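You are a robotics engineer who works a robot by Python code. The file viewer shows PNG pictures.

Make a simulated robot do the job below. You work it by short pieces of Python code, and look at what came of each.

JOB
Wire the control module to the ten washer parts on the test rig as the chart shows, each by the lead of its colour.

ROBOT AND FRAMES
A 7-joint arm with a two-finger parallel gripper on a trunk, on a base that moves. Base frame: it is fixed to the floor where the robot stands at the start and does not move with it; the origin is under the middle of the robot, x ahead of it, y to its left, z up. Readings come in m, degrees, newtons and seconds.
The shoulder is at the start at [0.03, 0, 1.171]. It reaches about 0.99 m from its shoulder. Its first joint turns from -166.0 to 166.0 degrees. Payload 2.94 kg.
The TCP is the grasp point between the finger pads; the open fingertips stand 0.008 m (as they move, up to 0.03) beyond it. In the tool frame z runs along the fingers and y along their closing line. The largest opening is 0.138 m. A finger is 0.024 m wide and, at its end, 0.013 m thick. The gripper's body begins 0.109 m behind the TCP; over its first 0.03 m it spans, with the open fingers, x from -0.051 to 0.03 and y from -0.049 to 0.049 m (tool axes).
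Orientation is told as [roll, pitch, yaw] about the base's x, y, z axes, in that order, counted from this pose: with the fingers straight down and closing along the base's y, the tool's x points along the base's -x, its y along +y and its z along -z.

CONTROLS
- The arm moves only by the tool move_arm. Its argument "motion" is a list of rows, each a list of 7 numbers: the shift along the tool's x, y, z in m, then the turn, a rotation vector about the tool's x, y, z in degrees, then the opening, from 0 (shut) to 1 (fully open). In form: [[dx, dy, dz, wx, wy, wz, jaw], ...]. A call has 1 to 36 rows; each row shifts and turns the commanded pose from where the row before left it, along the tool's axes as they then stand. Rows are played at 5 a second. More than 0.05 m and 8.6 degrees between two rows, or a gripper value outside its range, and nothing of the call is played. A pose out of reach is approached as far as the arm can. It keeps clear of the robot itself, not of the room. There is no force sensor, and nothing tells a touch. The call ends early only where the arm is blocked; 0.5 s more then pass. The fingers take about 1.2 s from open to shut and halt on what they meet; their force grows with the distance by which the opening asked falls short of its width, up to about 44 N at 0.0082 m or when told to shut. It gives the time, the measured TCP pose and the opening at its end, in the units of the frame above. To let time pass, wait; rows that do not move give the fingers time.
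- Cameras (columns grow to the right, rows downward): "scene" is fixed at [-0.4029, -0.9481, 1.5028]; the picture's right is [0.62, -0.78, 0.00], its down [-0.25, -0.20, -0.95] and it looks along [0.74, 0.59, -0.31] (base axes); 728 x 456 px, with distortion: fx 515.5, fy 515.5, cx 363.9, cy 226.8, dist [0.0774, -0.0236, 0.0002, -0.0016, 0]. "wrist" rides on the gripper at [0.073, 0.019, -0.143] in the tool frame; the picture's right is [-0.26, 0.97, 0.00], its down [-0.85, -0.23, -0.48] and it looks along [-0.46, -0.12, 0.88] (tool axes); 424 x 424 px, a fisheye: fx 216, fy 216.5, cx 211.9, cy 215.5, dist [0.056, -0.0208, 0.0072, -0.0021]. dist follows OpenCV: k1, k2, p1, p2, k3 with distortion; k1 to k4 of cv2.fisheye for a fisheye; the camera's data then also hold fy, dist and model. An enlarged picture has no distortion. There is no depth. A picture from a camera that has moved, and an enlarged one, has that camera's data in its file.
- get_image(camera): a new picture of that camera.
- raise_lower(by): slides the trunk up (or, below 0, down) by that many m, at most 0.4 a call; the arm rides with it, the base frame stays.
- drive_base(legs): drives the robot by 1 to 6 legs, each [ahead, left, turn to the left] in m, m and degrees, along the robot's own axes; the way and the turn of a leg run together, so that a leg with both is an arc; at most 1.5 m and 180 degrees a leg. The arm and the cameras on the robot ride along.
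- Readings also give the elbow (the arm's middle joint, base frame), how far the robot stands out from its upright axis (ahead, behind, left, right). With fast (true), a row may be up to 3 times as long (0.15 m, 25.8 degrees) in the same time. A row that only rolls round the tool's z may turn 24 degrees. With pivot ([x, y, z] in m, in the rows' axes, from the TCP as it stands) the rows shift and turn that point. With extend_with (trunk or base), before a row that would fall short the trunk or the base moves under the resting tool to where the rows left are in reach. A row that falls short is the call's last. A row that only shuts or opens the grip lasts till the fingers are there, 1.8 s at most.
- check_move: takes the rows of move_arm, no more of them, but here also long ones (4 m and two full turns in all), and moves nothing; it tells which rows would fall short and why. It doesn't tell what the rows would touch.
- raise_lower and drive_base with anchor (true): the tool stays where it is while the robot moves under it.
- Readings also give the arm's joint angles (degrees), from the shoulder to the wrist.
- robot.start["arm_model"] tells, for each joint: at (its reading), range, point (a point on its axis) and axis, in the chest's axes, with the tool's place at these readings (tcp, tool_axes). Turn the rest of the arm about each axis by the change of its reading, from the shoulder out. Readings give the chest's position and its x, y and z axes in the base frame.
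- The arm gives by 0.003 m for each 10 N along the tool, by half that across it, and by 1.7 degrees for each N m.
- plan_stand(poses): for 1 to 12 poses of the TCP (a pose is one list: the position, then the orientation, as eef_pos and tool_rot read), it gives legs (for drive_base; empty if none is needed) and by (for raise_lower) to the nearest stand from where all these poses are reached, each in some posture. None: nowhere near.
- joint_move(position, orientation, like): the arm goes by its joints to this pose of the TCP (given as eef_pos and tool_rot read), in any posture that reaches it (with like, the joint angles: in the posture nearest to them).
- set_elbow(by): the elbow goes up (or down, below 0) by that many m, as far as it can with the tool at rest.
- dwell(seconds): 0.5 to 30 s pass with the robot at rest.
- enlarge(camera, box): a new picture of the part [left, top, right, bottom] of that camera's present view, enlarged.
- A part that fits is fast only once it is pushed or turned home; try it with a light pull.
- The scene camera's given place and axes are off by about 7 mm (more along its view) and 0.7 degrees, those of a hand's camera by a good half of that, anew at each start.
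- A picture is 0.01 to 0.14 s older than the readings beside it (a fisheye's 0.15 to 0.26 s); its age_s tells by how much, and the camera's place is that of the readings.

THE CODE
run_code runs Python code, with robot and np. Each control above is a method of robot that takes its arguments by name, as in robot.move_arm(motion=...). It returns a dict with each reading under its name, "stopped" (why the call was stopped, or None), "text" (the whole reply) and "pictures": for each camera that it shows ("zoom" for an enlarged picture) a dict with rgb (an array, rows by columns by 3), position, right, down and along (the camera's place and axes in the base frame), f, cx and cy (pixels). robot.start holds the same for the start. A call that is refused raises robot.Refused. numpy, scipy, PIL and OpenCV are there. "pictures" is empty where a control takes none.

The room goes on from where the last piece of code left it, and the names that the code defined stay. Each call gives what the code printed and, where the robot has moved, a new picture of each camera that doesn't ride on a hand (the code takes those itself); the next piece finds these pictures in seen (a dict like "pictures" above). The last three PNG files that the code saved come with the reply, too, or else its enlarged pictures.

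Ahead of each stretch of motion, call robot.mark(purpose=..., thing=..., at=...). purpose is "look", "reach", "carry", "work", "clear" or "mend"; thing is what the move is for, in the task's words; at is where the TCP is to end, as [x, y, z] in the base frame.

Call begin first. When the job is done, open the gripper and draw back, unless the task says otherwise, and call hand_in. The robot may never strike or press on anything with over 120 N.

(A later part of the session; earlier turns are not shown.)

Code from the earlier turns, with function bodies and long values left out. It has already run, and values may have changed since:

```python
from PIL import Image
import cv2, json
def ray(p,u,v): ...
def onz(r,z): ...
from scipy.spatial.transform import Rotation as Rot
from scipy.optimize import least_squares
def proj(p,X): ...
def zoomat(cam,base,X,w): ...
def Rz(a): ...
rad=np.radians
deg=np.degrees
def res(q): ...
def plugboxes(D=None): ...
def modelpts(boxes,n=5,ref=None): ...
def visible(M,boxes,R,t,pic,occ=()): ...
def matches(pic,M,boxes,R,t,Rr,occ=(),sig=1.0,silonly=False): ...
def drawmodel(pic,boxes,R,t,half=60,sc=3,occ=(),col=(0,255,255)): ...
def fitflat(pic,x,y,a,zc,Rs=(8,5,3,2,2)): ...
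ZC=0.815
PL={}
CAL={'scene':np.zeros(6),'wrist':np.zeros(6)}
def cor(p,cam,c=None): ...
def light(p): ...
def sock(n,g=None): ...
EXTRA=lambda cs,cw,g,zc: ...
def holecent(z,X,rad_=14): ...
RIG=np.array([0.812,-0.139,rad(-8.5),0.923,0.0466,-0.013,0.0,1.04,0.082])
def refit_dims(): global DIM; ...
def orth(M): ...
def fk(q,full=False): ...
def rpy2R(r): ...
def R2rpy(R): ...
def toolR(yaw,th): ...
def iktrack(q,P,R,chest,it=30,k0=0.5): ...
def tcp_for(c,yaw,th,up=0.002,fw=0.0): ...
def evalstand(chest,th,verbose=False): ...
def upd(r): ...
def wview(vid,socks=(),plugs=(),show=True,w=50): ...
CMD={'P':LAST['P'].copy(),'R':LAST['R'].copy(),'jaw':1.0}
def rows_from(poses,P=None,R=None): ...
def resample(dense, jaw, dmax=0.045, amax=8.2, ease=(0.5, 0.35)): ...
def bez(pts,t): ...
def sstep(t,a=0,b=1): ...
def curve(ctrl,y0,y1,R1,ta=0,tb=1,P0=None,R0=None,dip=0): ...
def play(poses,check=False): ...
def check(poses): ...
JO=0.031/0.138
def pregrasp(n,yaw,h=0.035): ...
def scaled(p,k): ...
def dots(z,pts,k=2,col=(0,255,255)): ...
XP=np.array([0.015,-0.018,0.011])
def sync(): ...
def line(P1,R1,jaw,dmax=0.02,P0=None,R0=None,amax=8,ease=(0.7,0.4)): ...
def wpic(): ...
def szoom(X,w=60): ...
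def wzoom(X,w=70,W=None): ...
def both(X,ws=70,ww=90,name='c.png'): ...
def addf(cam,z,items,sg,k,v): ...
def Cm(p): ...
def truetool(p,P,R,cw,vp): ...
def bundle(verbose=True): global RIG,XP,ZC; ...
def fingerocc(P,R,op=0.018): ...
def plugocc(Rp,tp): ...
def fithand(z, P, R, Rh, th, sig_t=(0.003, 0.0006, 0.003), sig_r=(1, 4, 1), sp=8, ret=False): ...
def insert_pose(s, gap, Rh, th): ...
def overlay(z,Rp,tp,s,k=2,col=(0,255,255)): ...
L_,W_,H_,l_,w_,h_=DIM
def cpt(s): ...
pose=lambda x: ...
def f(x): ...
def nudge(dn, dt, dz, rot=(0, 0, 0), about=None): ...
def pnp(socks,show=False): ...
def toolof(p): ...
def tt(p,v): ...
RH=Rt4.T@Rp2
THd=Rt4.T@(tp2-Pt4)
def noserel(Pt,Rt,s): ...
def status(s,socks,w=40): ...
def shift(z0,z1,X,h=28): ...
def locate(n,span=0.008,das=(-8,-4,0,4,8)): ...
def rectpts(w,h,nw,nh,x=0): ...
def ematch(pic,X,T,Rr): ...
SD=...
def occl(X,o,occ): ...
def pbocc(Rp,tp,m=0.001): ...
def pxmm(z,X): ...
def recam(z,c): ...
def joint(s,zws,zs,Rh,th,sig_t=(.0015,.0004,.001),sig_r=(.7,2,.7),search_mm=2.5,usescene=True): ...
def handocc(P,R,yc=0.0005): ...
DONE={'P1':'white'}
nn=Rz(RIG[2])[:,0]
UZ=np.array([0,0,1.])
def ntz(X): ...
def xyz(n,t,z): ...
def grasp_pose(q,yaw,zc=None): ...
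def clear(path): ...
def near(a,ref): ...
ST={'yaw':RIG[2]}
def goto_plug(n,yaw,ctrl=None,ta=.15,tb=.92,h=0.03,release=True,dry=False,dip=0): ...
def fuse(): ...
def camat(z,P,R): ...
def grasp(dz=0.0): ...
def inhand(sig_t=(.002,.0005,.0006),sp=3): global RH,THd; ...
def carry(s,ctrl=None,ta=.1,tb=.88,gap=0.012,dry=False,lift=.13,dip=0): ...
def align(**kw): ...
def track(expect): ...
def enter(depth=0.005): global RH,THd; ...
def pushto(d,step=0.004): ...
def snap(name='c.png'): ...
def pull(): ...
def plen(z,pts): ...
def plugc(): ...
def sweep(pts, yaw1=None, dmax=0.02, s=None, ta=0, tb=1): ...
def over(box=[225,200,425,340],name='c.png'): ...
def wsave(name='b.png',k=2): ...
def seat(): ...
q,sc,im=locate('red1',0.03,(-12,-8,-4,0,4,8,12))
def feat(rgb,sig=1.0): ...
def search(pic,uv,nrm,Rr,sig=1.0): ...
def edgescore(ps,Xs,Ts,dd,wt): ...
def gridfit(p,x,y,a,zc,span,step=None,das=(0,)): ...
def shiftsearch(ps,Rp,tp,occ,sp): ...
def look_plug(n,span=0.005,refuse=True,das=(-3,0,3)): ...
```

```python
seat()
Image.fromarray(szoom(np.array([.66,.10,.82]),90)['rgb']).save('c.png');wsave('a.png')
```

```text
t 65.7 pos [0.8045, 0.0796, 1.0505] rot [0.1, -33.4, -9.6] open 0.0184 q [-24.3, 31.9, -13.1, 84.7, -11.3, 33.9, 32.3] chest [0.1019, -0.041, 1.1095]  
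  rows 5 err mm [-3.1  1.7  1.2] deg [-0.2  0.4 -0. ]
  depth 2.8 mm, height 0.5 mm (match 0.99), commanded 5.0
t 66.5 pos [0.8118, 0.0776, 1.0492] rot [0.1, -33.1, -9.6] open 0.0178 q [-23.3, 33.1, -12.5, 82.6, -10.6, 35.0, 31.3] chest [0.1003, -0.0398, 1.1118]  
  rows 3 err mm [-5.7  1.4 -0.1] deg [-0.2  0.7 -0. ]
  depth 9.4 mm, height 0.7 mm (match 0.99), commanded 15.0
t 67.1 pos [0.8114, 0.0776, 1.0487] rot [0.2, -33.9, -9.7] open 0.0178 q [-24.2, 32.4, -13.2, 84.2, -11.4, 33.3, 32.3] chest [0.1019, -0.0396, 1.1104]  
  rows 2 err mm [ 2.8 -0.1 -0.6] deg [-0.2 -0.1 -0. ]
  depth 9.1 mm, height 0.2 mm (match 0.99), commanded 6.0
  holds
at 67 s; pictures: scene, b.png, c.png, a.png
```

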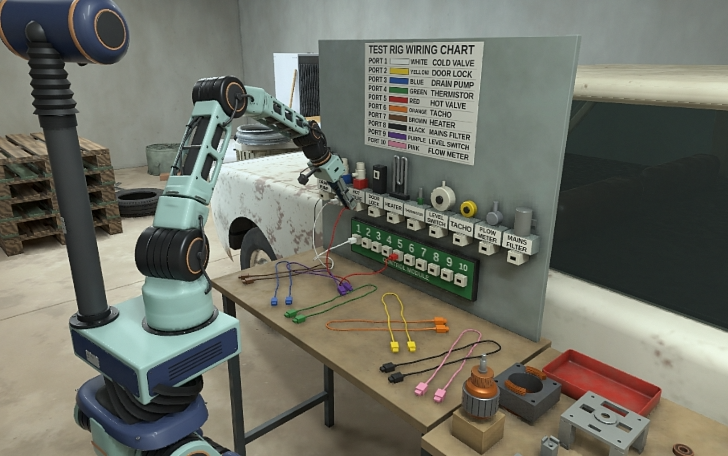

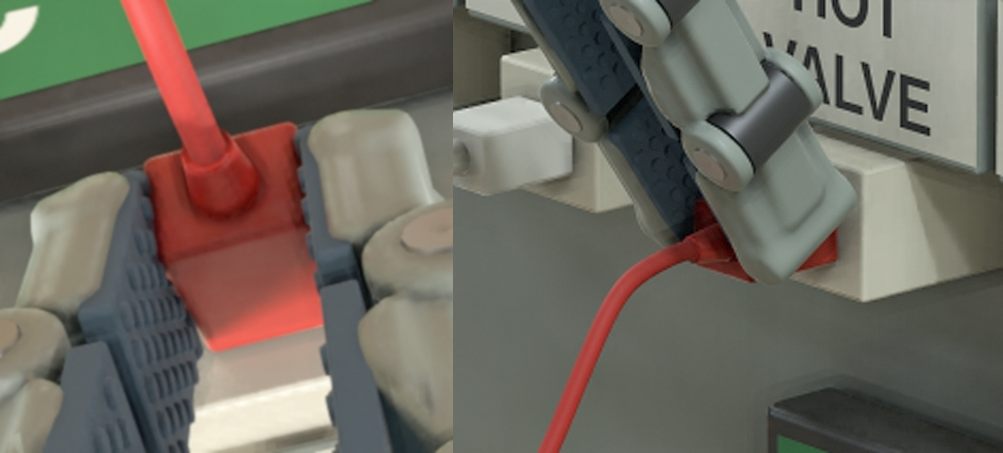

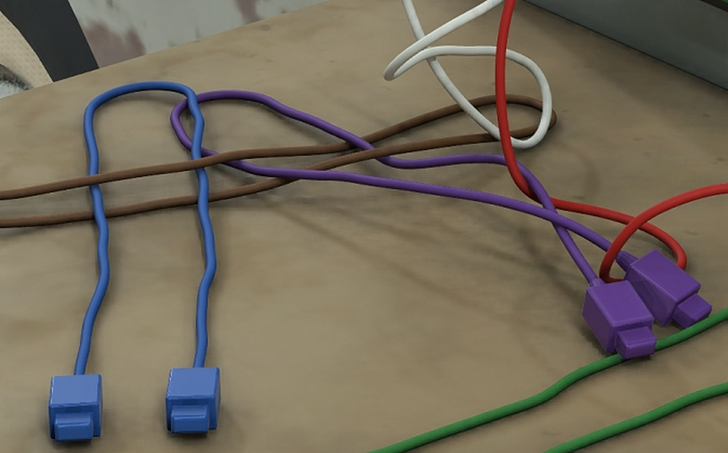

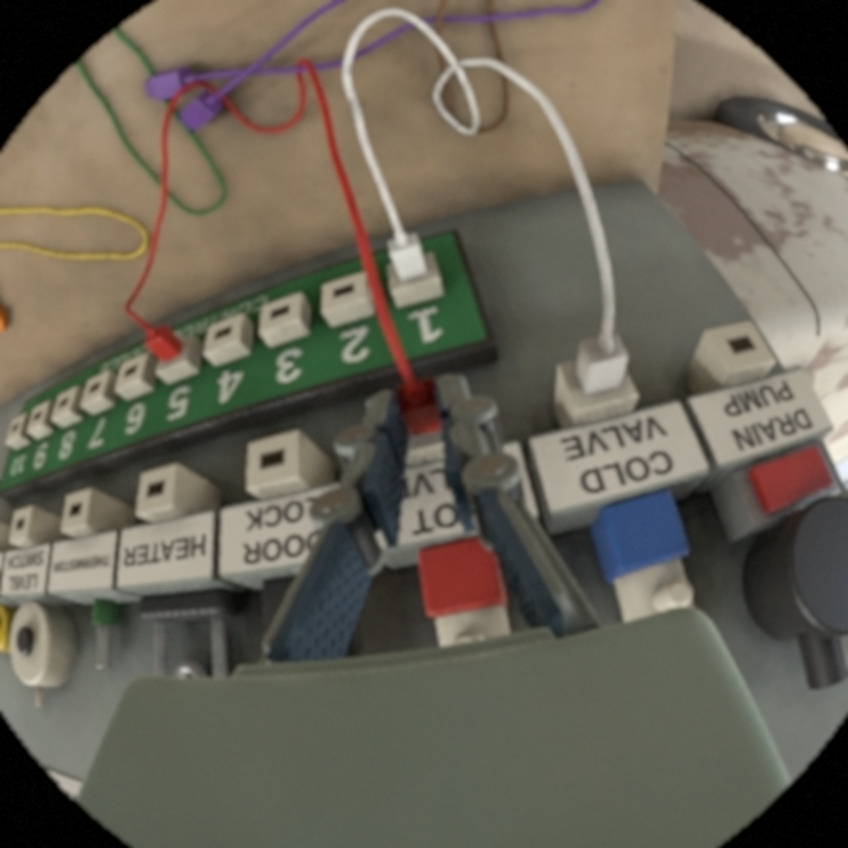

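```python
def relocate(n,span=0.01,das=(-8,-4,0,4,8)):
    q,sc,im=locate(n,span,das);Image.fromarray(im).save('b.png');assert sc>0.5;PL[n]=q
relocate('blue1');relocate('blue2')
CMD['P']=CMD['P']+Rz(RIG[2])@[-.001,0,0]
goto_plug('blue2',PL['blue2'][2],ta=.12,tb=.93);look_plug('blue2')
```

```text
blue1 moved mm [-0.3 -0.5] deg 0.1 score 0.68
blue2 moved mm [-0.5 -0.6] deg 0.9 score 0.7
23 rows
max n, min z {'wrist': (np.float64(-0.133), np.float64(1.033)), 'body': (np.float64(-0.049), np.float64(0.926)), 'cam': (np.float64(-0.154), np.float64(0.923)), 'tip': (np.float64(-0.005), np.float64(0.821))}
check: every row is in reach
t 68.4 pos [0.7971, 0.0798, 1.0684] rot [0.1, -33.9, -9.7] open 0.0307 q [-25.4, 29.2, -13.7, 86.2, -12.0, 34.6, 32.9] chest [0.1016, -0.0395, 1.1104]  
  rows 3 err mm [1.5 0.  0.8] deg [-0.3 -0.1 -0.1]
t 72.8 pos [0.5562, 0.0861, 0.8641] rot [0.0, -32.3, -137.5] open 0.0307 q [-45.6, 57.0, -36.2, 83.0, 15.9, 78.1, 145.4] chest [0.1015, -0.0395, 1.1109]  
  rows 20 err mm [2.5 0.  1.5] deg [-0.2  0.2 -0.1]
fuse: cmd [-1.3  0.4 -0.7] read [1.2 0.4 0.8] pic [ 0.1 -0.8 -0.1]
blue2 wrist - scene mm [-7.6  2.4] deg -0.9 score 0.52
at 73 s; pictures: scene, b.png, c.png
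```

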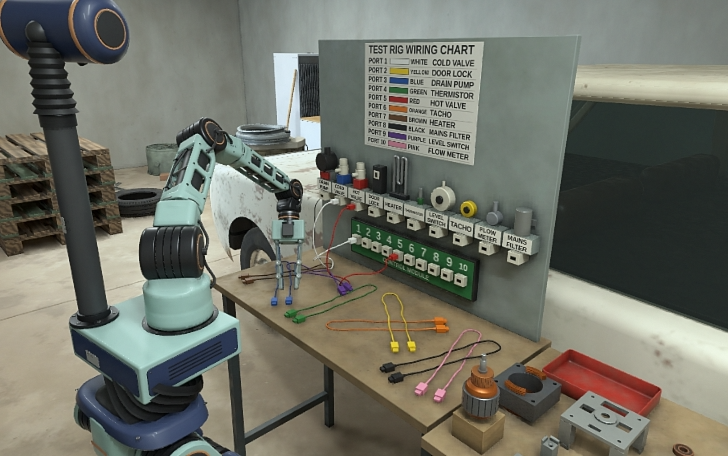

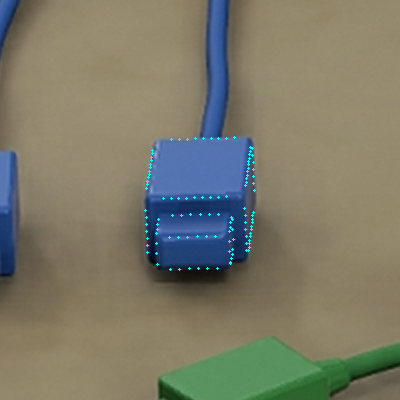

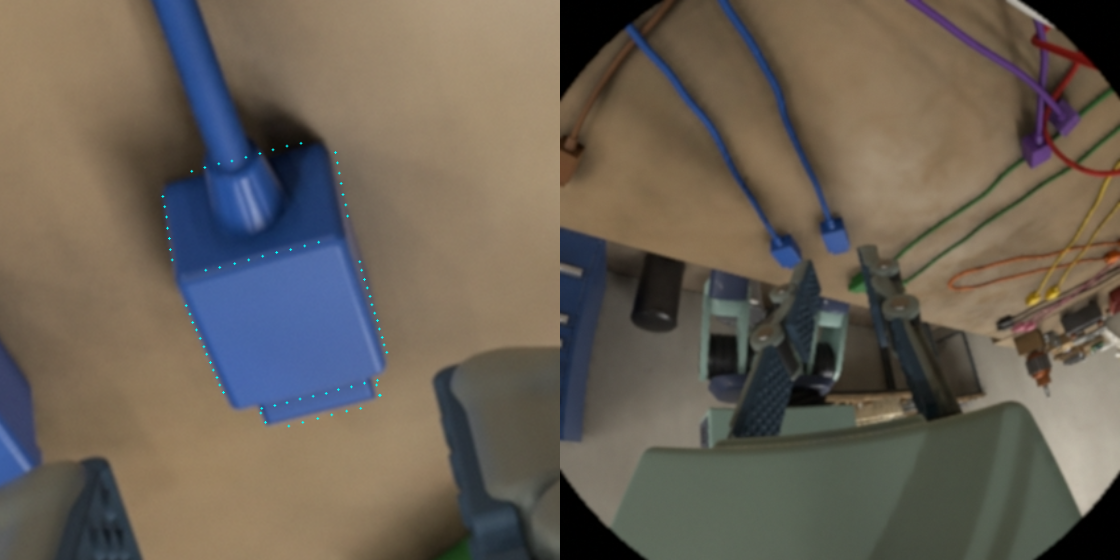

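```python
def look_plug(n,span=0.008,refuse=True,das=(-3,0,3),sig=.002,usescene=True):
    W=camat(fuse() if refuse else robot.get_image(camera='wrist')['pictures']['wrist'],CMD['P'],CMD['R']);X=np.r_[PL[n][:2],ZC];z=camat(zoomat('wrist',W,X,80),CMD['P'],CMD['R'])
    q,sc=gridfit(z,*PL[n],ZC,span,das=das);print(n,'wrist - scene mm',np.round(Rz(-q[2])[:2,:2]@(q[:2]-PL[n][:2])*1e3,1),'deg',round(deg(q[2]-PL[n][2]),1),'score',round(sc,2))
    B=plugboxes();M=modelpts(B);ps=scaled(z,min(1,4.5/pxmm(z,X)));x=np.r_[q[:2],ZC,q[2]]   # plug as seen from the believed hand pose
    for Rr in(4,3,2,2):
        idx,tg,nr,w=matches(ps,M,B,Rz(x[3]),x[:3],Rr,plugocc(Rz(x[3]),x[:3]))
        def f(x):
            r=((proj(ps,M[0][idx]@Rz(x[3]).T+x[:3])-tg)*nr).sum(1)*w*.8
            return np.r_[np.sign(r)*np.sqrt(np.log1p(r*r)),(x[:2]-PL[n][:2])/(.003 if usescene else 1),(x[2]-ZC)/sig]
        x=least_squares(f,x,x_scale=[1e-3]*3+[.02]).x
    print('  free-height fit: offset mm',np.round(Rz(-x[3])@(x[:3]-X)*1e3,1),'yaw',round(deg(x[3]),1))
    im=cv2.resize(drawmodel(z,B,Rz(x[3]),x[:3],150,2),(560,560));Image.fromarray(np.hstack([im,cv2.resize(W['rgb'],(560,560))])).save('c.png');ST['x']=x;return x
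look_plug('blue2',refuse=False)
pts=[CMD['P']+CMD['R']@[sx*.012,sy*.0155+.0005,z] for sx in(-1,1) for sy in(-1,1) for z in(XP[0],XP[1])]
Image.fromarray(dots(szoom(CMD['P']-UZ*.025,60),pts)).save('b.png')
```

```text
blue2 wrist - scene mm [-7.6  2.3] deg -1.0 score 0.51
  free-height fit: offset mm [-1.8  1.4 -5. ] yaw -137.9
at 73 s; pictures: c.png, b.png
```

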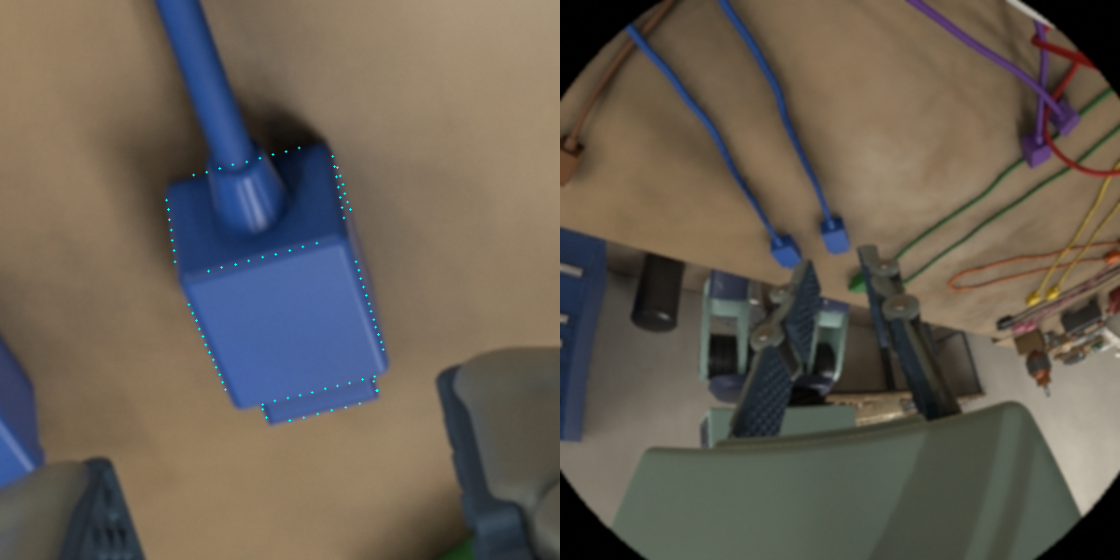

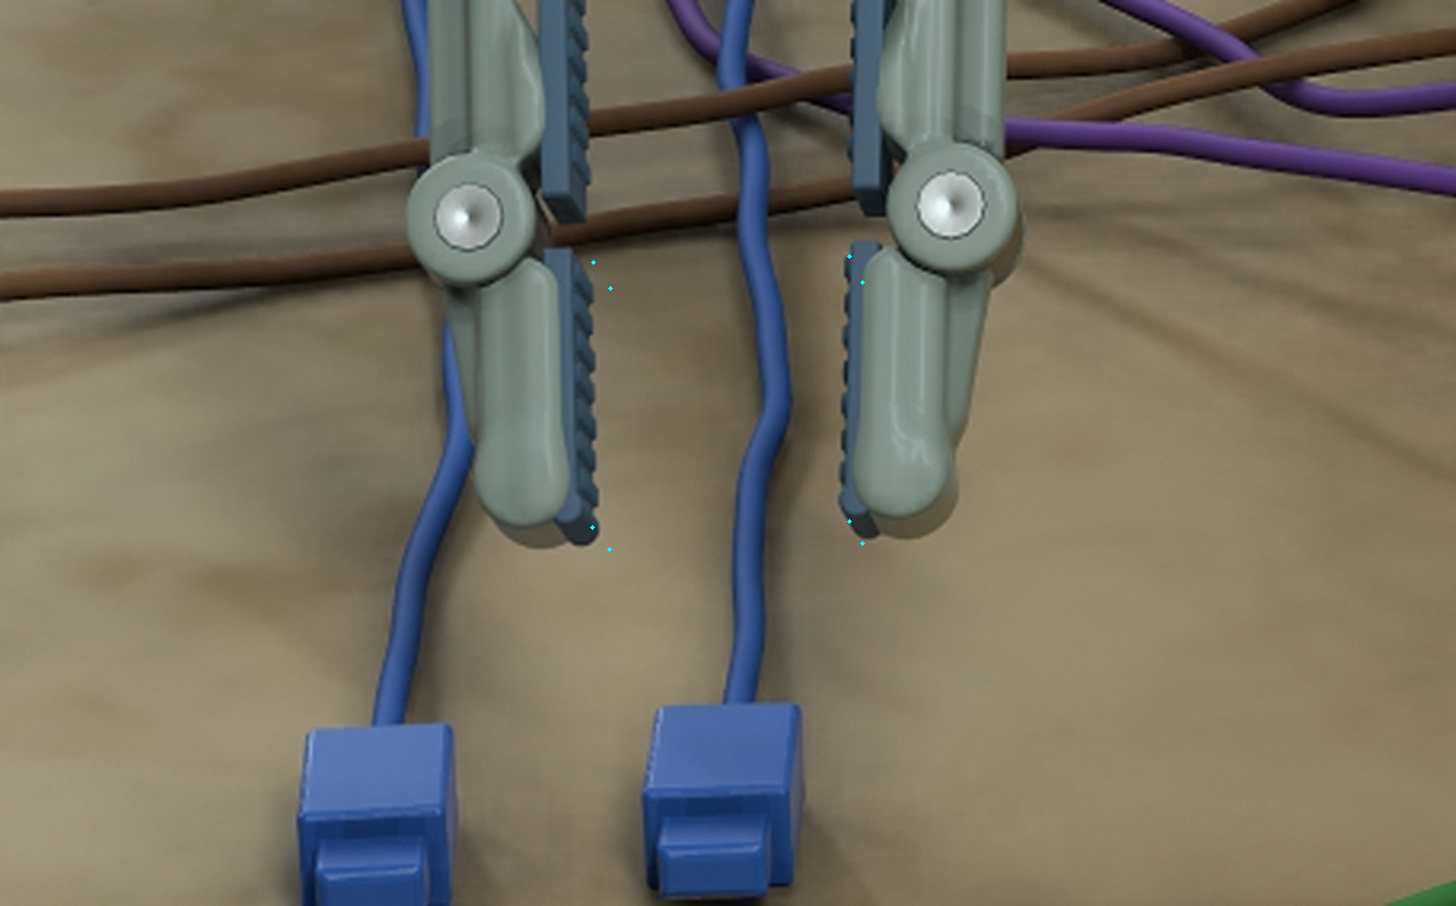

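```python
def grasp(dz=None):
    n=ST['plug'];x=ST['x'];yaw=near(x[3],ST['yaw']);cam=camat(robot.get_image(camera='wrist')['pictures']['wrist'],CMD['P'],CMD['R'])['position']
    if dz is None: dz=np.clip(0.65*(x[2]-ZC),-.004,.003)
    c=onz((cam,x[:3]-cam),ZC+dz);Pg,Rg=grasp_pose(c,yaw,c[2]);print('  grasp dz',round(dz*1e3,1))
    path=line(Pg,Rg,JO,0.014,ease=(.9,.45));play(path+[(Pg,Rg,0.0)]);ST['yaw']=yaw
    return inhand(sig_t=(.0015,.0005,.001))
grasp(-0.0033)
c=plugc()
sweep([c+[0,0,.045],c+[-.045,-.05,.045],[.47,-.06,ZC+.05],[.52,-.15,ZC+.07]],yaw1=rad(-105),s='P3',dmax=0.025,ta=.2)
over([235,215,415,335])
```

```text
grasp dz -3.3
t 74.6 pos [0.5522, 0.0816, 0.829] rot [0.0, -31.9, -138.0] open 0.0179 q [-44.8, 59.6, -35.1, 84.0, 17.5, 74.3, 145.4] chest [0.1011, -0.041, 1.1102]  
  rows 5 err mm [-0.1 -0.6 -0.3] deg [ 0.1 -0.1 -0.1]
in hand [ 19.5   0.  -26.1] [-0.3 -1.   0.5]
12 rows
max n, min z {'wrist': (np.float64(-0.145), np.float64(1.012)), 'body': (np.float64(-0.187), np.float64(0.904)), 'cam': (np.float64(-0.157), np.float64(0.901)), 'tip': (np.float64(-0.263), np.float64(0.799))}
check: every row is in reach
t 77.5 pos [0.5246, -0.1301, 0.903] rot [0.2, -31.8, -105.1] open 0.0179 q [-42.4, 38.5, -44.3, 116.3, -6.5, 44.5, 112.7] chest [0.1014, -0.0409, 1.1102]  
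  rows 12 err mm [-0.5  1.   0.8] deg [ 0.1 -0.2  0. ]
at 78 s; pictures: scene, b.png, c.png
```

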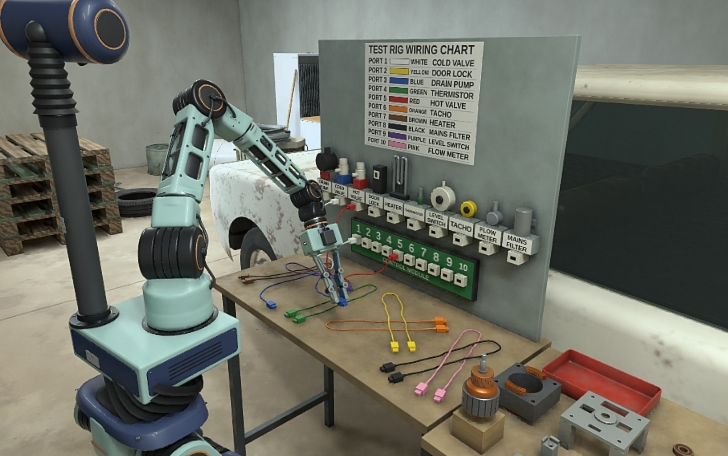

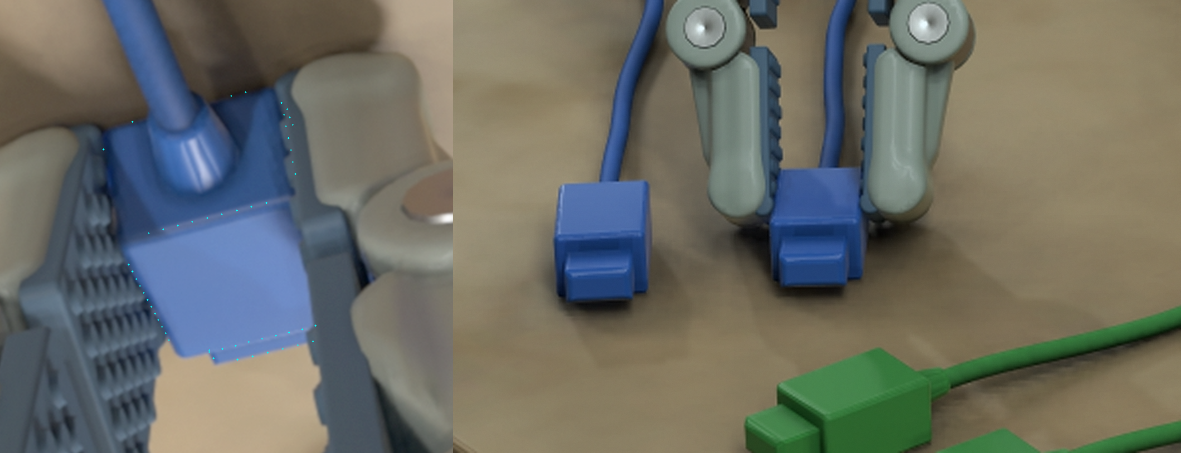

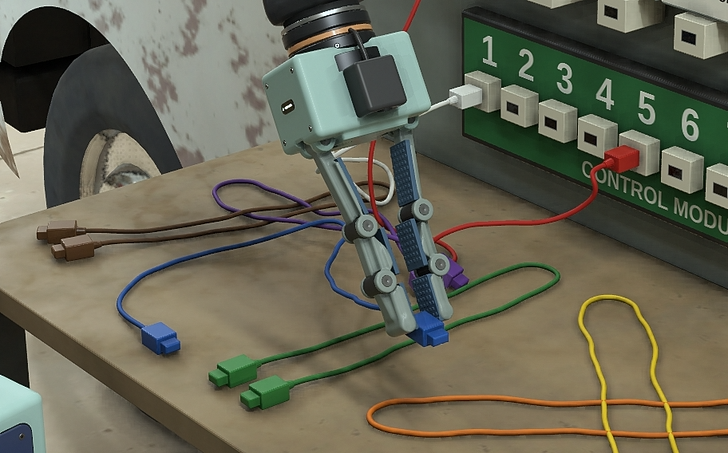

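```python
Pi,Ri=insert_pose('P3',0.012,RH,THd)
J=carry('P3',ctrl=[CMD['P']+[.04,-.02,.05],Pi-nn*.13+UZ*.04,Pi-nn*.05+UZ*.005],ta=0.0,tb=.8)
over([235,215,415,335],'b.png')
```

```text
15 rows -105 -> -9
max n, min z {'wrist': (np.float64(-0.132), np.float64(1.079)), 'body': (np.float64(-0.053), np.float64(0.971)), 'cam': (np.float64(-0.174), np.float64(0.968)), 'tip': (np.float64(-0.016), np.float64(0.866))}
check: every row is in reach
t 82.1 pos [0.7831, -0.0094, 0.9318] rot [0.3, -31.5, -10.1] open 0.0179 q [-8.7, 35.9, -3.4, 98.2, -22.4, 16.7, 36.4] chest [0.1013, -0.0409, 1.1102]  
  rows 15 err mm [-0.  -0.4  1.1] deg [-0.1 -0.5 -0.2]
P3 nose mm [-15.47  -1.57   2.71] ang [ 0.2  0.2 -0.3] | v [-0.   0.4 -1.2] [-0.04  0.    0.17] | hand [-1.4 -0.2  1. ] [0.2 0.7 0. ] n [('s', 19), ('s', 49), ('s', 44), ('p', 28), ('q', 16)]
  true-cmd [-2.3 -1.2  1.6] in hand [ 18.1  -0.2 -25.1]
at 82 s; pictures: scene, c.png, b.png
```

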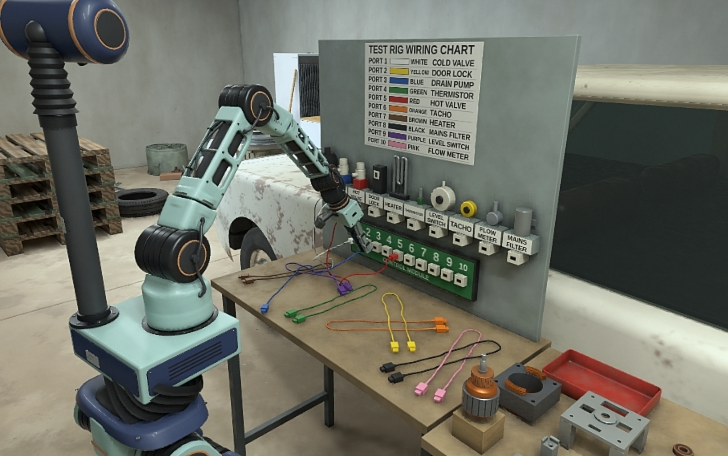

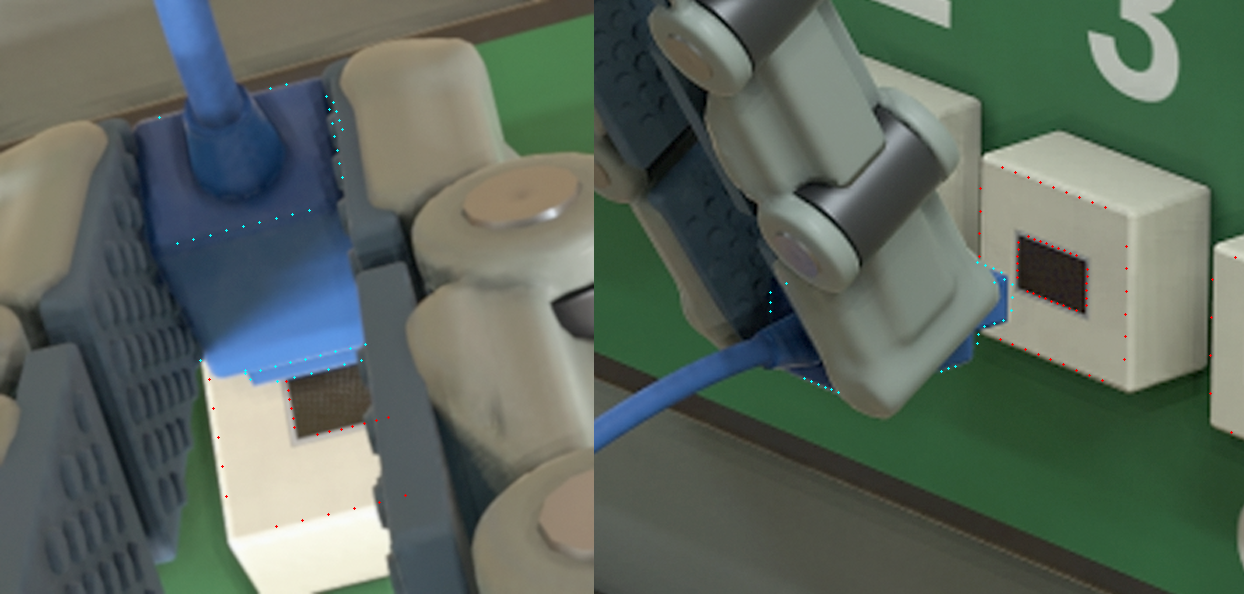

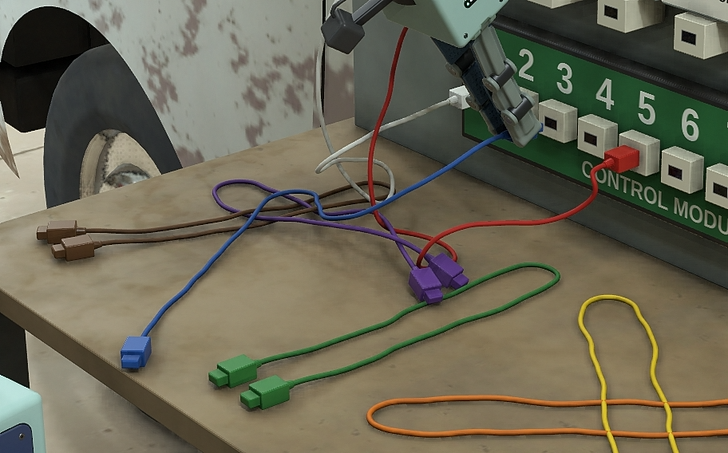

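```python
seat()
Image.fromarray(szoom(np.array([.52,.10,.81]),90)['rgb']).save('c.png')
```

```text
t 83.4 pos [0.8004, -0.0109, 0.9298] rot [0.2, -31.1, -9.8] open 0.0179 q [-6.6, 38.6, -1.4, 93.6, -21.7, 19.0, 34.2] chest [0.1007, -0.041, 1.1102]  
  rows 5 err mm [-3.1 -0.1  1.9] deg [ 0.   0.  -0.2]
  depth 2.8 mm, height 0.3 mm (match 0.99), commanded 5.0
t 84.1 pos [0.8066, -0.0129, 0.9301] rot [-0.1, -30.7, -9.7] open 0.0179 q [-5.8, 39.6, -0.6, 91.4, -21.3, 20.5, 33.3] chest [0.0994, -0.0403, 1.111]  
  rows 3 err mm [-6.8 -0.5  2.2] deg [-0.2  0.5 -0.2]
  depth 9.5 mm, height 0.5 mm (match 0.99), commanded 15.0
t 84.8 pos [0.8062, -0.0129, 0.9296] rot [0.3, -31.6, -9.8] open 0.0179 q [-6.6, 38.9, -1.6, 93.1, -21.7, 18.5, 34.2] chest [0.1025, -0.0398, 1.112]  
  rows 2 err mm [ 1.7 -1.9  1.7] deg [ 0.  -0.5 -0.1]
  depth 9.4 mm, height -0.1 mm (match 0.99), commanded 6.0
  holds
at 85 s; pictures: scene, b.png, c.png
```

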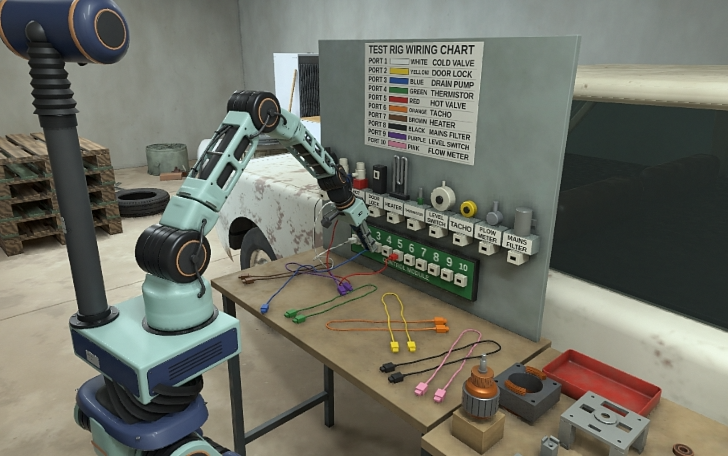

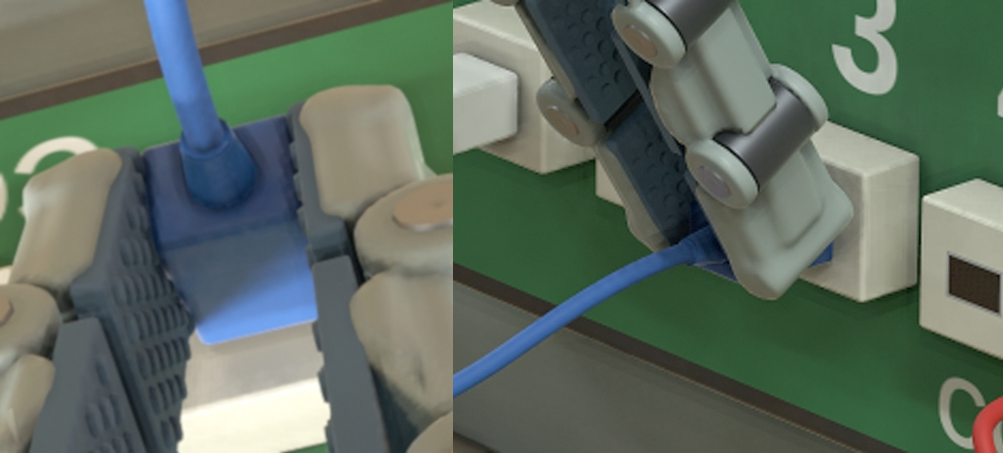

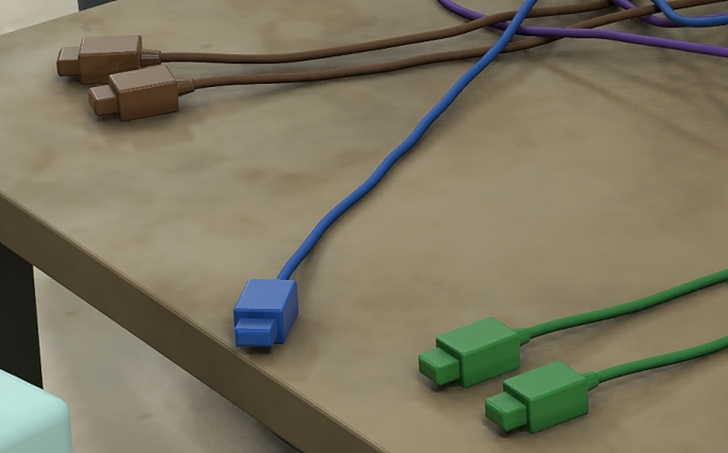

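```python
def click(n,z,c,tip):
    A=onz(ray(z,*c),ZC);Bn=onz(ray(z,*tip),ZC);PL[n]=np.r_[A[:2],np.arctan2(*(Bn-A)[[1,0]])];relocate(n,0.006,(-12,-8,-4,0,4,8,12));print(PL[n][:2],deg(PL[n][2]))
z=szoom(np.array([.52,.10,.81]),90);click('blue1',z,(267,309),(253,338))
goto_plug('blue1',near(PL['blue1'][2],rad(-150)),ta=.15,tb=.93);look_plug('blue1')
```

```text
blue1 moved mm [-0.9 -0.4] deg 0.2 score 0.7
[0.4603 0.0875] -143.96981255813105
23 rows
max n, min z {'wrist': (np.float64(-0.111), np.float64(1.033)), 'body': (np.float64(-0.032), np.float64(0.926)), 'cam': (np.float64(-0.152), np.float64(0.923)), 'tip': (np.float64(0.005), np.float64(0.821))}
check: every row is in reach
t 86.1 pos [0.7923, -0.0093, 0.9487] rot [0.3, -31.7, -9.8] open 0.0308 q [-7.2, 35.6, -1.7, 95.6, -21.5, 19.3, 34.2] chest [0.1024, -0.0399, 1.1118]  
  rows 3 err mm [-1.  -0.2  2. ] deg [ 0.  -0.6 -0.1]
t 90.5 pos [0.4796, 0.1019, 0.8608] rot [0.2, -31.7, -144.1] open 0.0308 q [-51.5, 49.6, -35.1, 98.2, 18.2, 71.7, 152.8] chest [0.1015, -0.0402, 1.1109]  
  rows 20 err mm [-0.  -0.3 -1.8] deg [ 0.  -0.3 -0. ]
fuse: cmd [0.3 0.2 1.1] read [ 0.2 -0.1 -0.7] pic [-0.5 -0.2 -0.4]
blue1 wrist - scene mm [-4.5  1.3] deg -0.8 score 0.61
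  free-height fit: offset mm [-1.7  0.9 -2.2] yaw -144.4
at 90 s; pictures: scene, b.png, c.png
```

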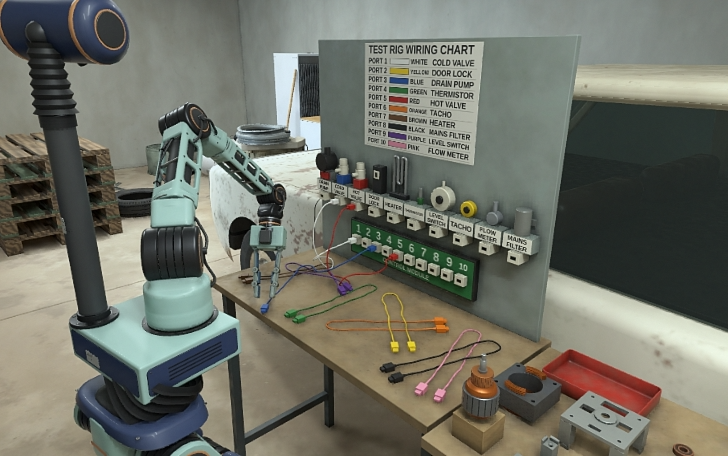

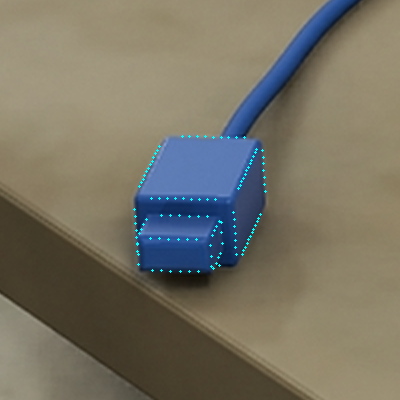

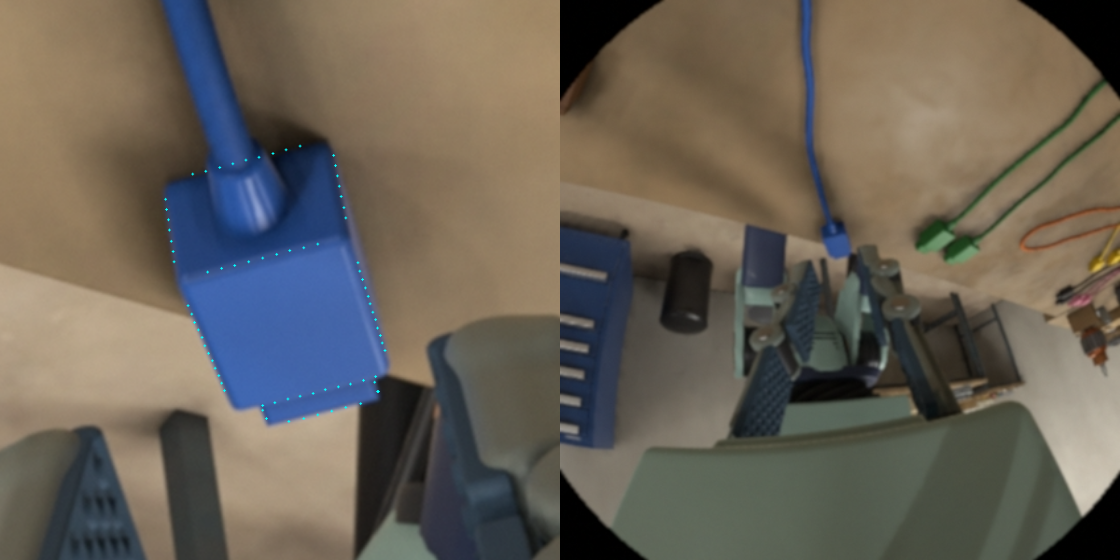

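```python
grasp()
J=carry('U1',ta=.08,tb=.85)
over([235,185,415,335],'a.png')
```

```text
grasp dz -1.4
t 92.1 pos [0.4762, 0.0978, 0.8312] rot [0.1, -32.0, -144.5] open 0.0181 q [-50.4, 52.8, -33.8, 98.4, 19.7, 68.9, 152.4] chest [0.1015, -0.0401, 1.1109]  
  rows 4 err mm [-0.2 -0.6  0. ] deg [-0.1 -0.   0. ]
in hand [ 18.1   0.5 -26.2] [-0.3 -0.4  0.1]
21 rows -144 -> -9
max n, min z {'wrist': (np.float64(-0.143), np.float64(1.015)), 'body': (np.float64(-0.063), np.float64(0.908)), 'cam': (np.float64(-0.184), np.float64(0.904)), 'tip': (np.float64(-0.025), np.float64(0.802))}
check: every row is in reach
t 96.9 pos [0.8157, 0.2462, 1.0505] rot [0.5, -31.6, -9.7] open 0.0181 q [-35.3, 45.4, -11.1, 60.1, -14.2, 50.6, 45.4] chest [0.1015, -0.0402, 1.1109]  
  rows 21 err mm [-0.  0.  0.] deg [ 0.1 -0.1 -0. ]
U1 nose mm [-11.9   -0.3   -0.22] ang [-0.2 -0.1 -0. ] | v [-0.5  0.1 -0. ] [-0.06 -0.07  0.08] | hand [ 0.6 -0.1  0.3] [-0.3 -0.2  0.2] n [('s', 21), ('s', 19), ('p', 34), ('q', 22)]
  true-cmd [-0.4 -0.2 -0.5] in hand [ 18.7   0.4 -25.9]
at 97 s; pictures: scene, b.png, c.png, a.png
```

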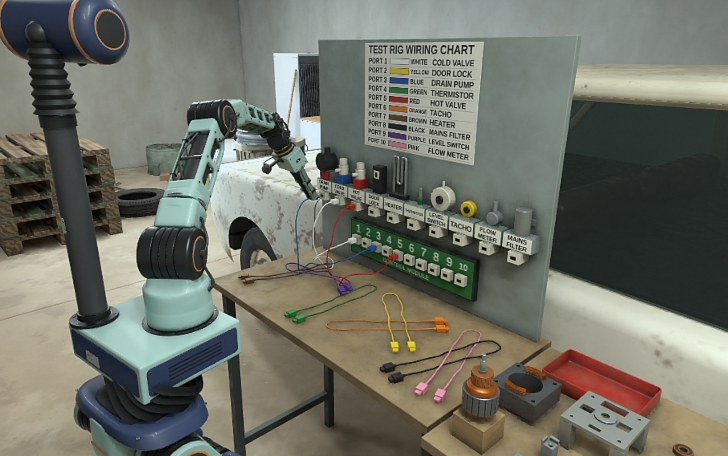

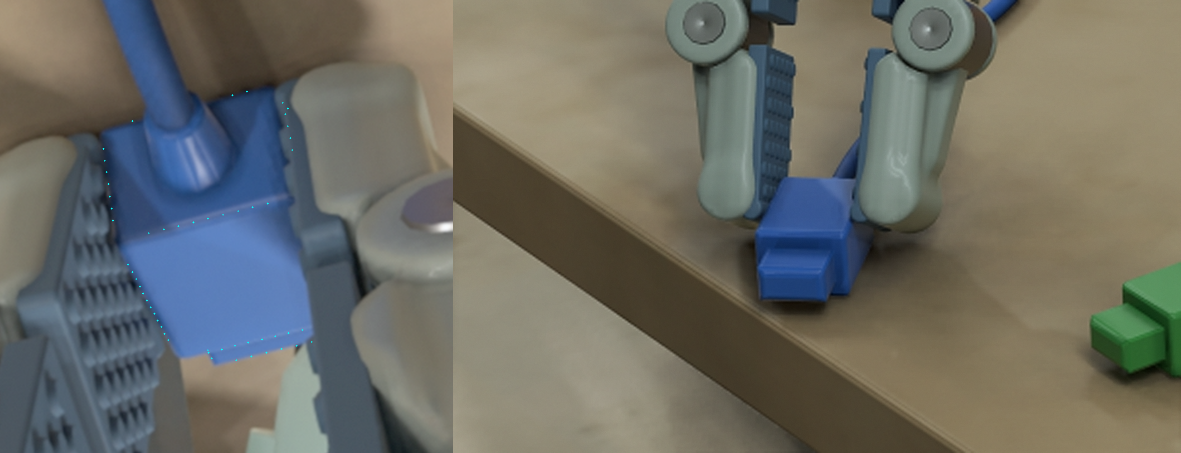

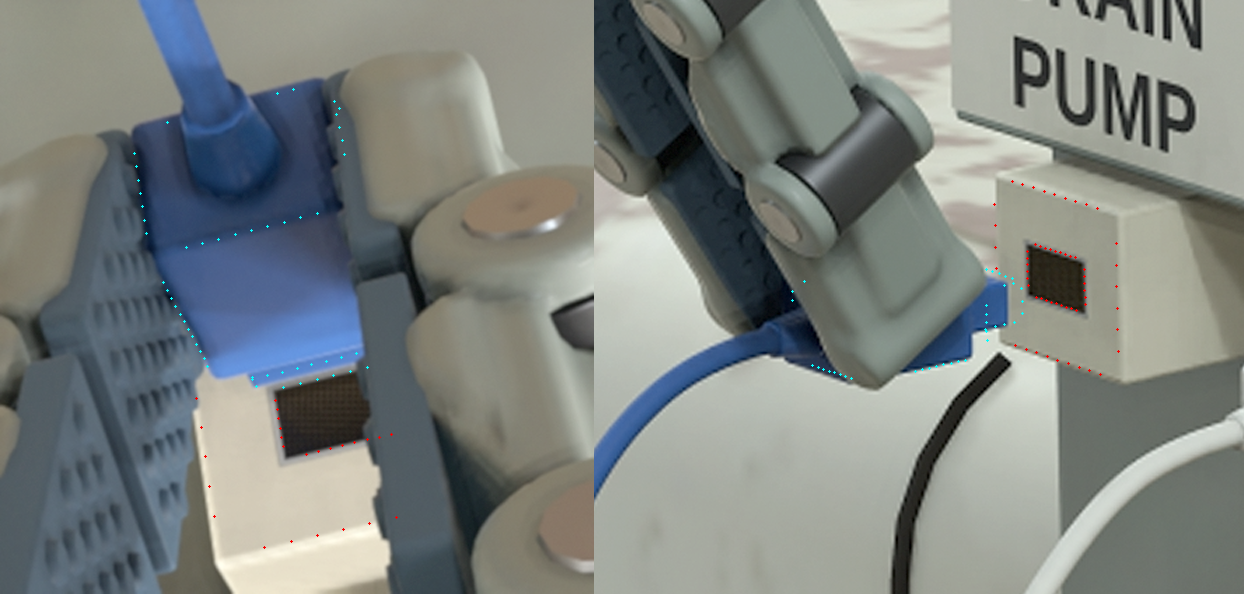

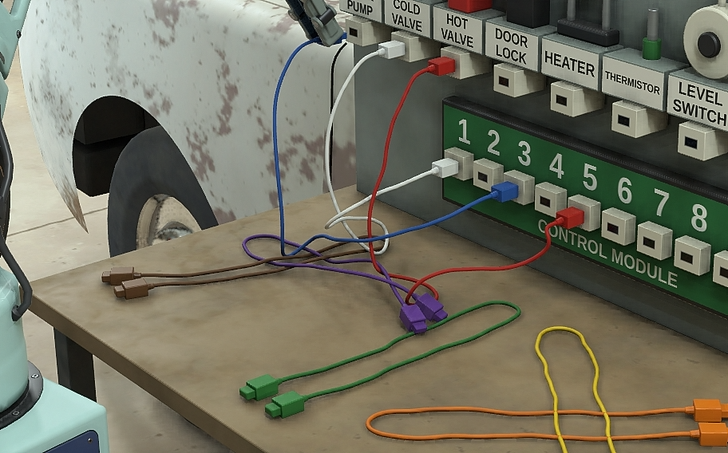

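```python
import inspect
def joint(s,zws,zs,Rh,th,sig_t=(.0015,.0004,.001),sig_r=(.7,2,.7),search_mm=2.5,usescene=True,sv=.0016):
    Rr_=Rz(RIG[2]);B=plugboxes();M=modelpts(B);M8=modelpts(B,8);z0=zws[0];P0,R0=toolof(z0);row=s[0];i0=int(s[1:])
    names=[row+str(i) for i in range(max(1,i0-3),min(10,i0+3)+1)]
    SX=[];ST_=[];SW=[]
    for n in names:
        for k in((0,) if n in DONE else (0,1)):
            P,T=rectpts(*SD[2*k:2*k+2],9 if n==s else 5,6 if n==s else 4);SX.append(sock(n)+P@Rr_.T);ST_.append(T@Rr_.T);SW.append(np.full(len(P),(1 if k else .5)*(1.5 if n==s else .7)))
    SX=np.vstack(SX);ST_=np.vstack(ST_);SW=np.concatenate(SW)
    docc=[]
    for n in DONE: tp_=sock(n)-Rr_[:,0]*.0125;docc+=pbocc(Rr_,tp_)+plugocc(Rr_,tp_)
    def st(x):
        c=cor(z0,'wrist',CAL['wrist']+x[:6]);P,R=truetool(z0,P0,R0,CAL['wrist'],x[:6]);Rh2=Rh@Rot.from_rotvec(x[9:]).as_matrix();th2=th+Rh@x[6:9]
        return c,P,R,R@Rh2,P+R@th2
    x=np.zeros(12);x[:3]=[-.0006,-.0002,-.0012];xm=x.copy();c,P,R,Rp,tp=st(x);sc0=pxmm(recam(z0,c),tp)
    ps=scaled(recam(z0,c),min(1,4/sc0));x[6:9]=Rp.T@(shiftsearch(ps,Rp,tp,handocc(P,R)+plugocc(Rp,tp),int(search_mm*4))-tp)
    for lev,(res_,Rr) in enumerate([(1.5,4),(2.5,3),(4,3),(4,3),(4,2),(4,2)]):
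        c,P,R,Rp,tp=st(x);ho=handocc(P,R);D=[]
        vs=occl(SX,c['position'],[(a,b,h+.0007) for a,b,h in ho]+pbocc(Rp,tp)+plugocc(Rp,tp)+docc);left=vs.copy()
        for z in zws:
            zz=recam(z,c);o,d=ray(zz,212,212);Xc=o+d*((sock(s)-o)@Rr_[:,0])/(d@Rr_[:,0]);zz=scaled(zz,min(1,res_/pxmm(zz,Xc)))
            ii=np.nonzero(left)[0];X,tg,nr,w,ok=ematch(zz,SX[ii],ST_[ii],Rr);left[ii[ok]]=False
            if len(X):D.append(('s',light(zz),X,tg,nr,w*SW[ii[ok]]))
        ps=scaled(recam(z0,c),min(1,4/sc0));idx,tg,nr,w=matches(ps,M,B,Rp,tp,3 if lev<2 else 2,ho+plugocc(Rp,tp));D.append(('p',light(ps),M[0][idx],tg,nr,w*1.3))
        if usescene and lev>=2:
            ps=scaled(zs,min(1,4/pxmm(zs,tp)));so=[(a,b,h+.0005) for a,b,h in ho]+plugocc(Rp,tp)+docc;ps2=ps;off=np.zeros(2)
            v,sil=visible(M8,B,Rp,tp,ps,so)
            if lev==2 and (v&sil).sum()>5:
                dd=np.array([(i,j) for i in range(-13,14) for j in range(-8,9)],np.float32);sc=edgescore(ps,M8[0][v&sil]@Rp.T+tp,M8[1][v&sil]@Rp.T,dd,1)*np.exp(-.06*((dd[:,0]/8)**2+(dd[:,1]/5)**2))
                off=dd[sc.argmax()];ps2=dict(ps);ps2['cx']=ps['cx']+off[0];ps2['cy']=ps['cy']+off[1];print('  scene shift mm',off/4)
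            idx,tg,nr,w=matches(ps2,M8,B,Rp,tp,3 if lev<4 else 2,so,silonly=True);D.append(('q',light(ps),M8[0][idx],tg,nr,w*1.2))
        def f(x):
            c,P,R,Rp,tp=st(x);out=[]
            for k,z,X,tg,nr,w in D:
                if len(X)==0: continue
                r=((proj(z if k=='q' else recam(z,c),X if k=='s' else X@Rp.T+tp)-tg)*nr).sum(1)*w
                out.append(r if (k=='q' and lev==2) else np.sign(r)*np.sqrt(np.log1p(r*r)))
            return np.r_[np.concatenate(out),(x-xm)[:6]/np.r_[[sv]*3,[rad(.2)]*3],x[6:9]/sig_t,x[9:]/rad(sig_r)]
        sol=least_squares(f,x,x_scale=[1e-3]*3+[3e-3]*3+[1e-3]*3+[.02]*3,max_nfev=12);x=sol.x
    c,P,R,Rp,tp=st(x);e=Rr_.T@(tp+Rp[:,0]*(L_/2+l_)-sock(s));an=Rot.from_matrix(Rr_.T@Rp).as_euler('xyz',degrees=True)
    ims=[]
    for z,kind in((recam(z0,c),'p'),(zs,'q')):
        k=1.4;im=cv2.resize(z['rgb'],None,fx=k,fy=k,interpolation=cv2.INTER_CUBIC);im=(255*(im/255.)**.75).astype(np.uint8)
        def dd(X,col):
            for u in proj(z,X): cv2.circle(im,tuple(np.round((u+.5)*k-.5).astype(int)),1,col,-1)
        v,_=visible(M8,B,Rp,tp,z,ho+plugocc(Rp,tp))
        if v.any():dd(M8[0][v]@Rp.T+tp,(0,255,255))
        dd(SX[occl(SX,z['position'],ho+pbocc(Rp,tp,0))],(255,0,0));ims.append(im)
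    im=np.hstack([ims[0],ims[1][20:20+ims[0].shape[0],200:850]])
    print(s,'nose mm',np.round(e*1e3,2),'ang',np.round(an,1),'| v',np.round(x[:3]*1e3,1),np.round(deg(x[3:6]),2),'| hand',np.round(x[6:9]*1e3,1),np.round(deg(x[9:]),1),'n',[(d[0],len(d[2])) for d in D])
    return dict(e=e,an=an,Rh=R.T@Rp,th=R.T@(tp-P),P=P,R=R,im=im,v=x[:6])
J=align()
```

```text
scene shift mm [-1.    0.75]
U1 nose mm [-14.21  -0.06  -0.33] ang [0.4 0.8 0.1] | v [-1.1 -1.1 -2.3] [-0.27  0.06  0.04] | hand [ 0.4 -0.1 -0.3] [0.3 1.  0.2] n [('s', 22), ('s', 19), ('p', 34), ('q', 32)]
  true-cmd [-2.7  0.   0.2] in hand [ 18.5   0.3 -26.5]
at 97 s; pictures: c.png
```

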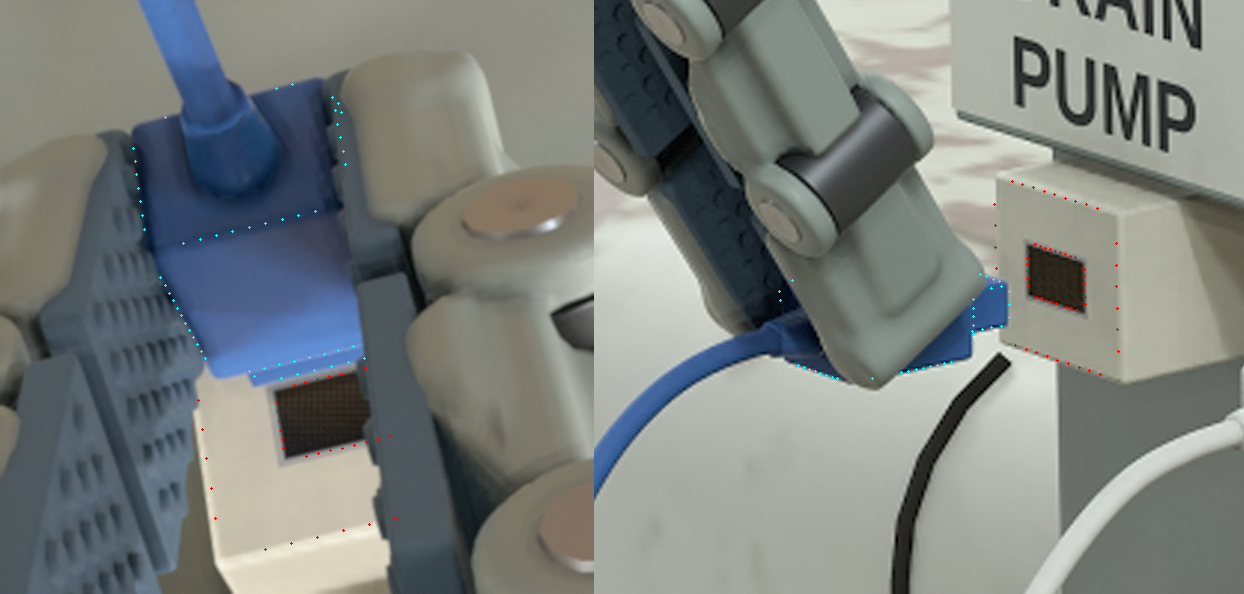

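```python
seat()
Image.fromarray(szoom(np.array([.66,.14,.83]),110)['rgb']).save('c.png');wsave('a.png')
```

```text
t 98.1 pos [0.8325, 0.245, 1.0496] rot [0.1, -31.8, -9.4] open 0.0181 q [-33.9, 48.3, -10.8, 55.0, -13.8, 52.4, 44.0] chest [0.1011, -0.04, 1.1109]  
  rows 5 err mm [-2.   1.7 -0.9] deg [0.1 0.1 0.1]
  depth 1.4 mm, height -0.4 mm (match 0.99), commanded 5.0
  did not enter
at 98 s; pictures: scene, b.png, c.png, a.png
```

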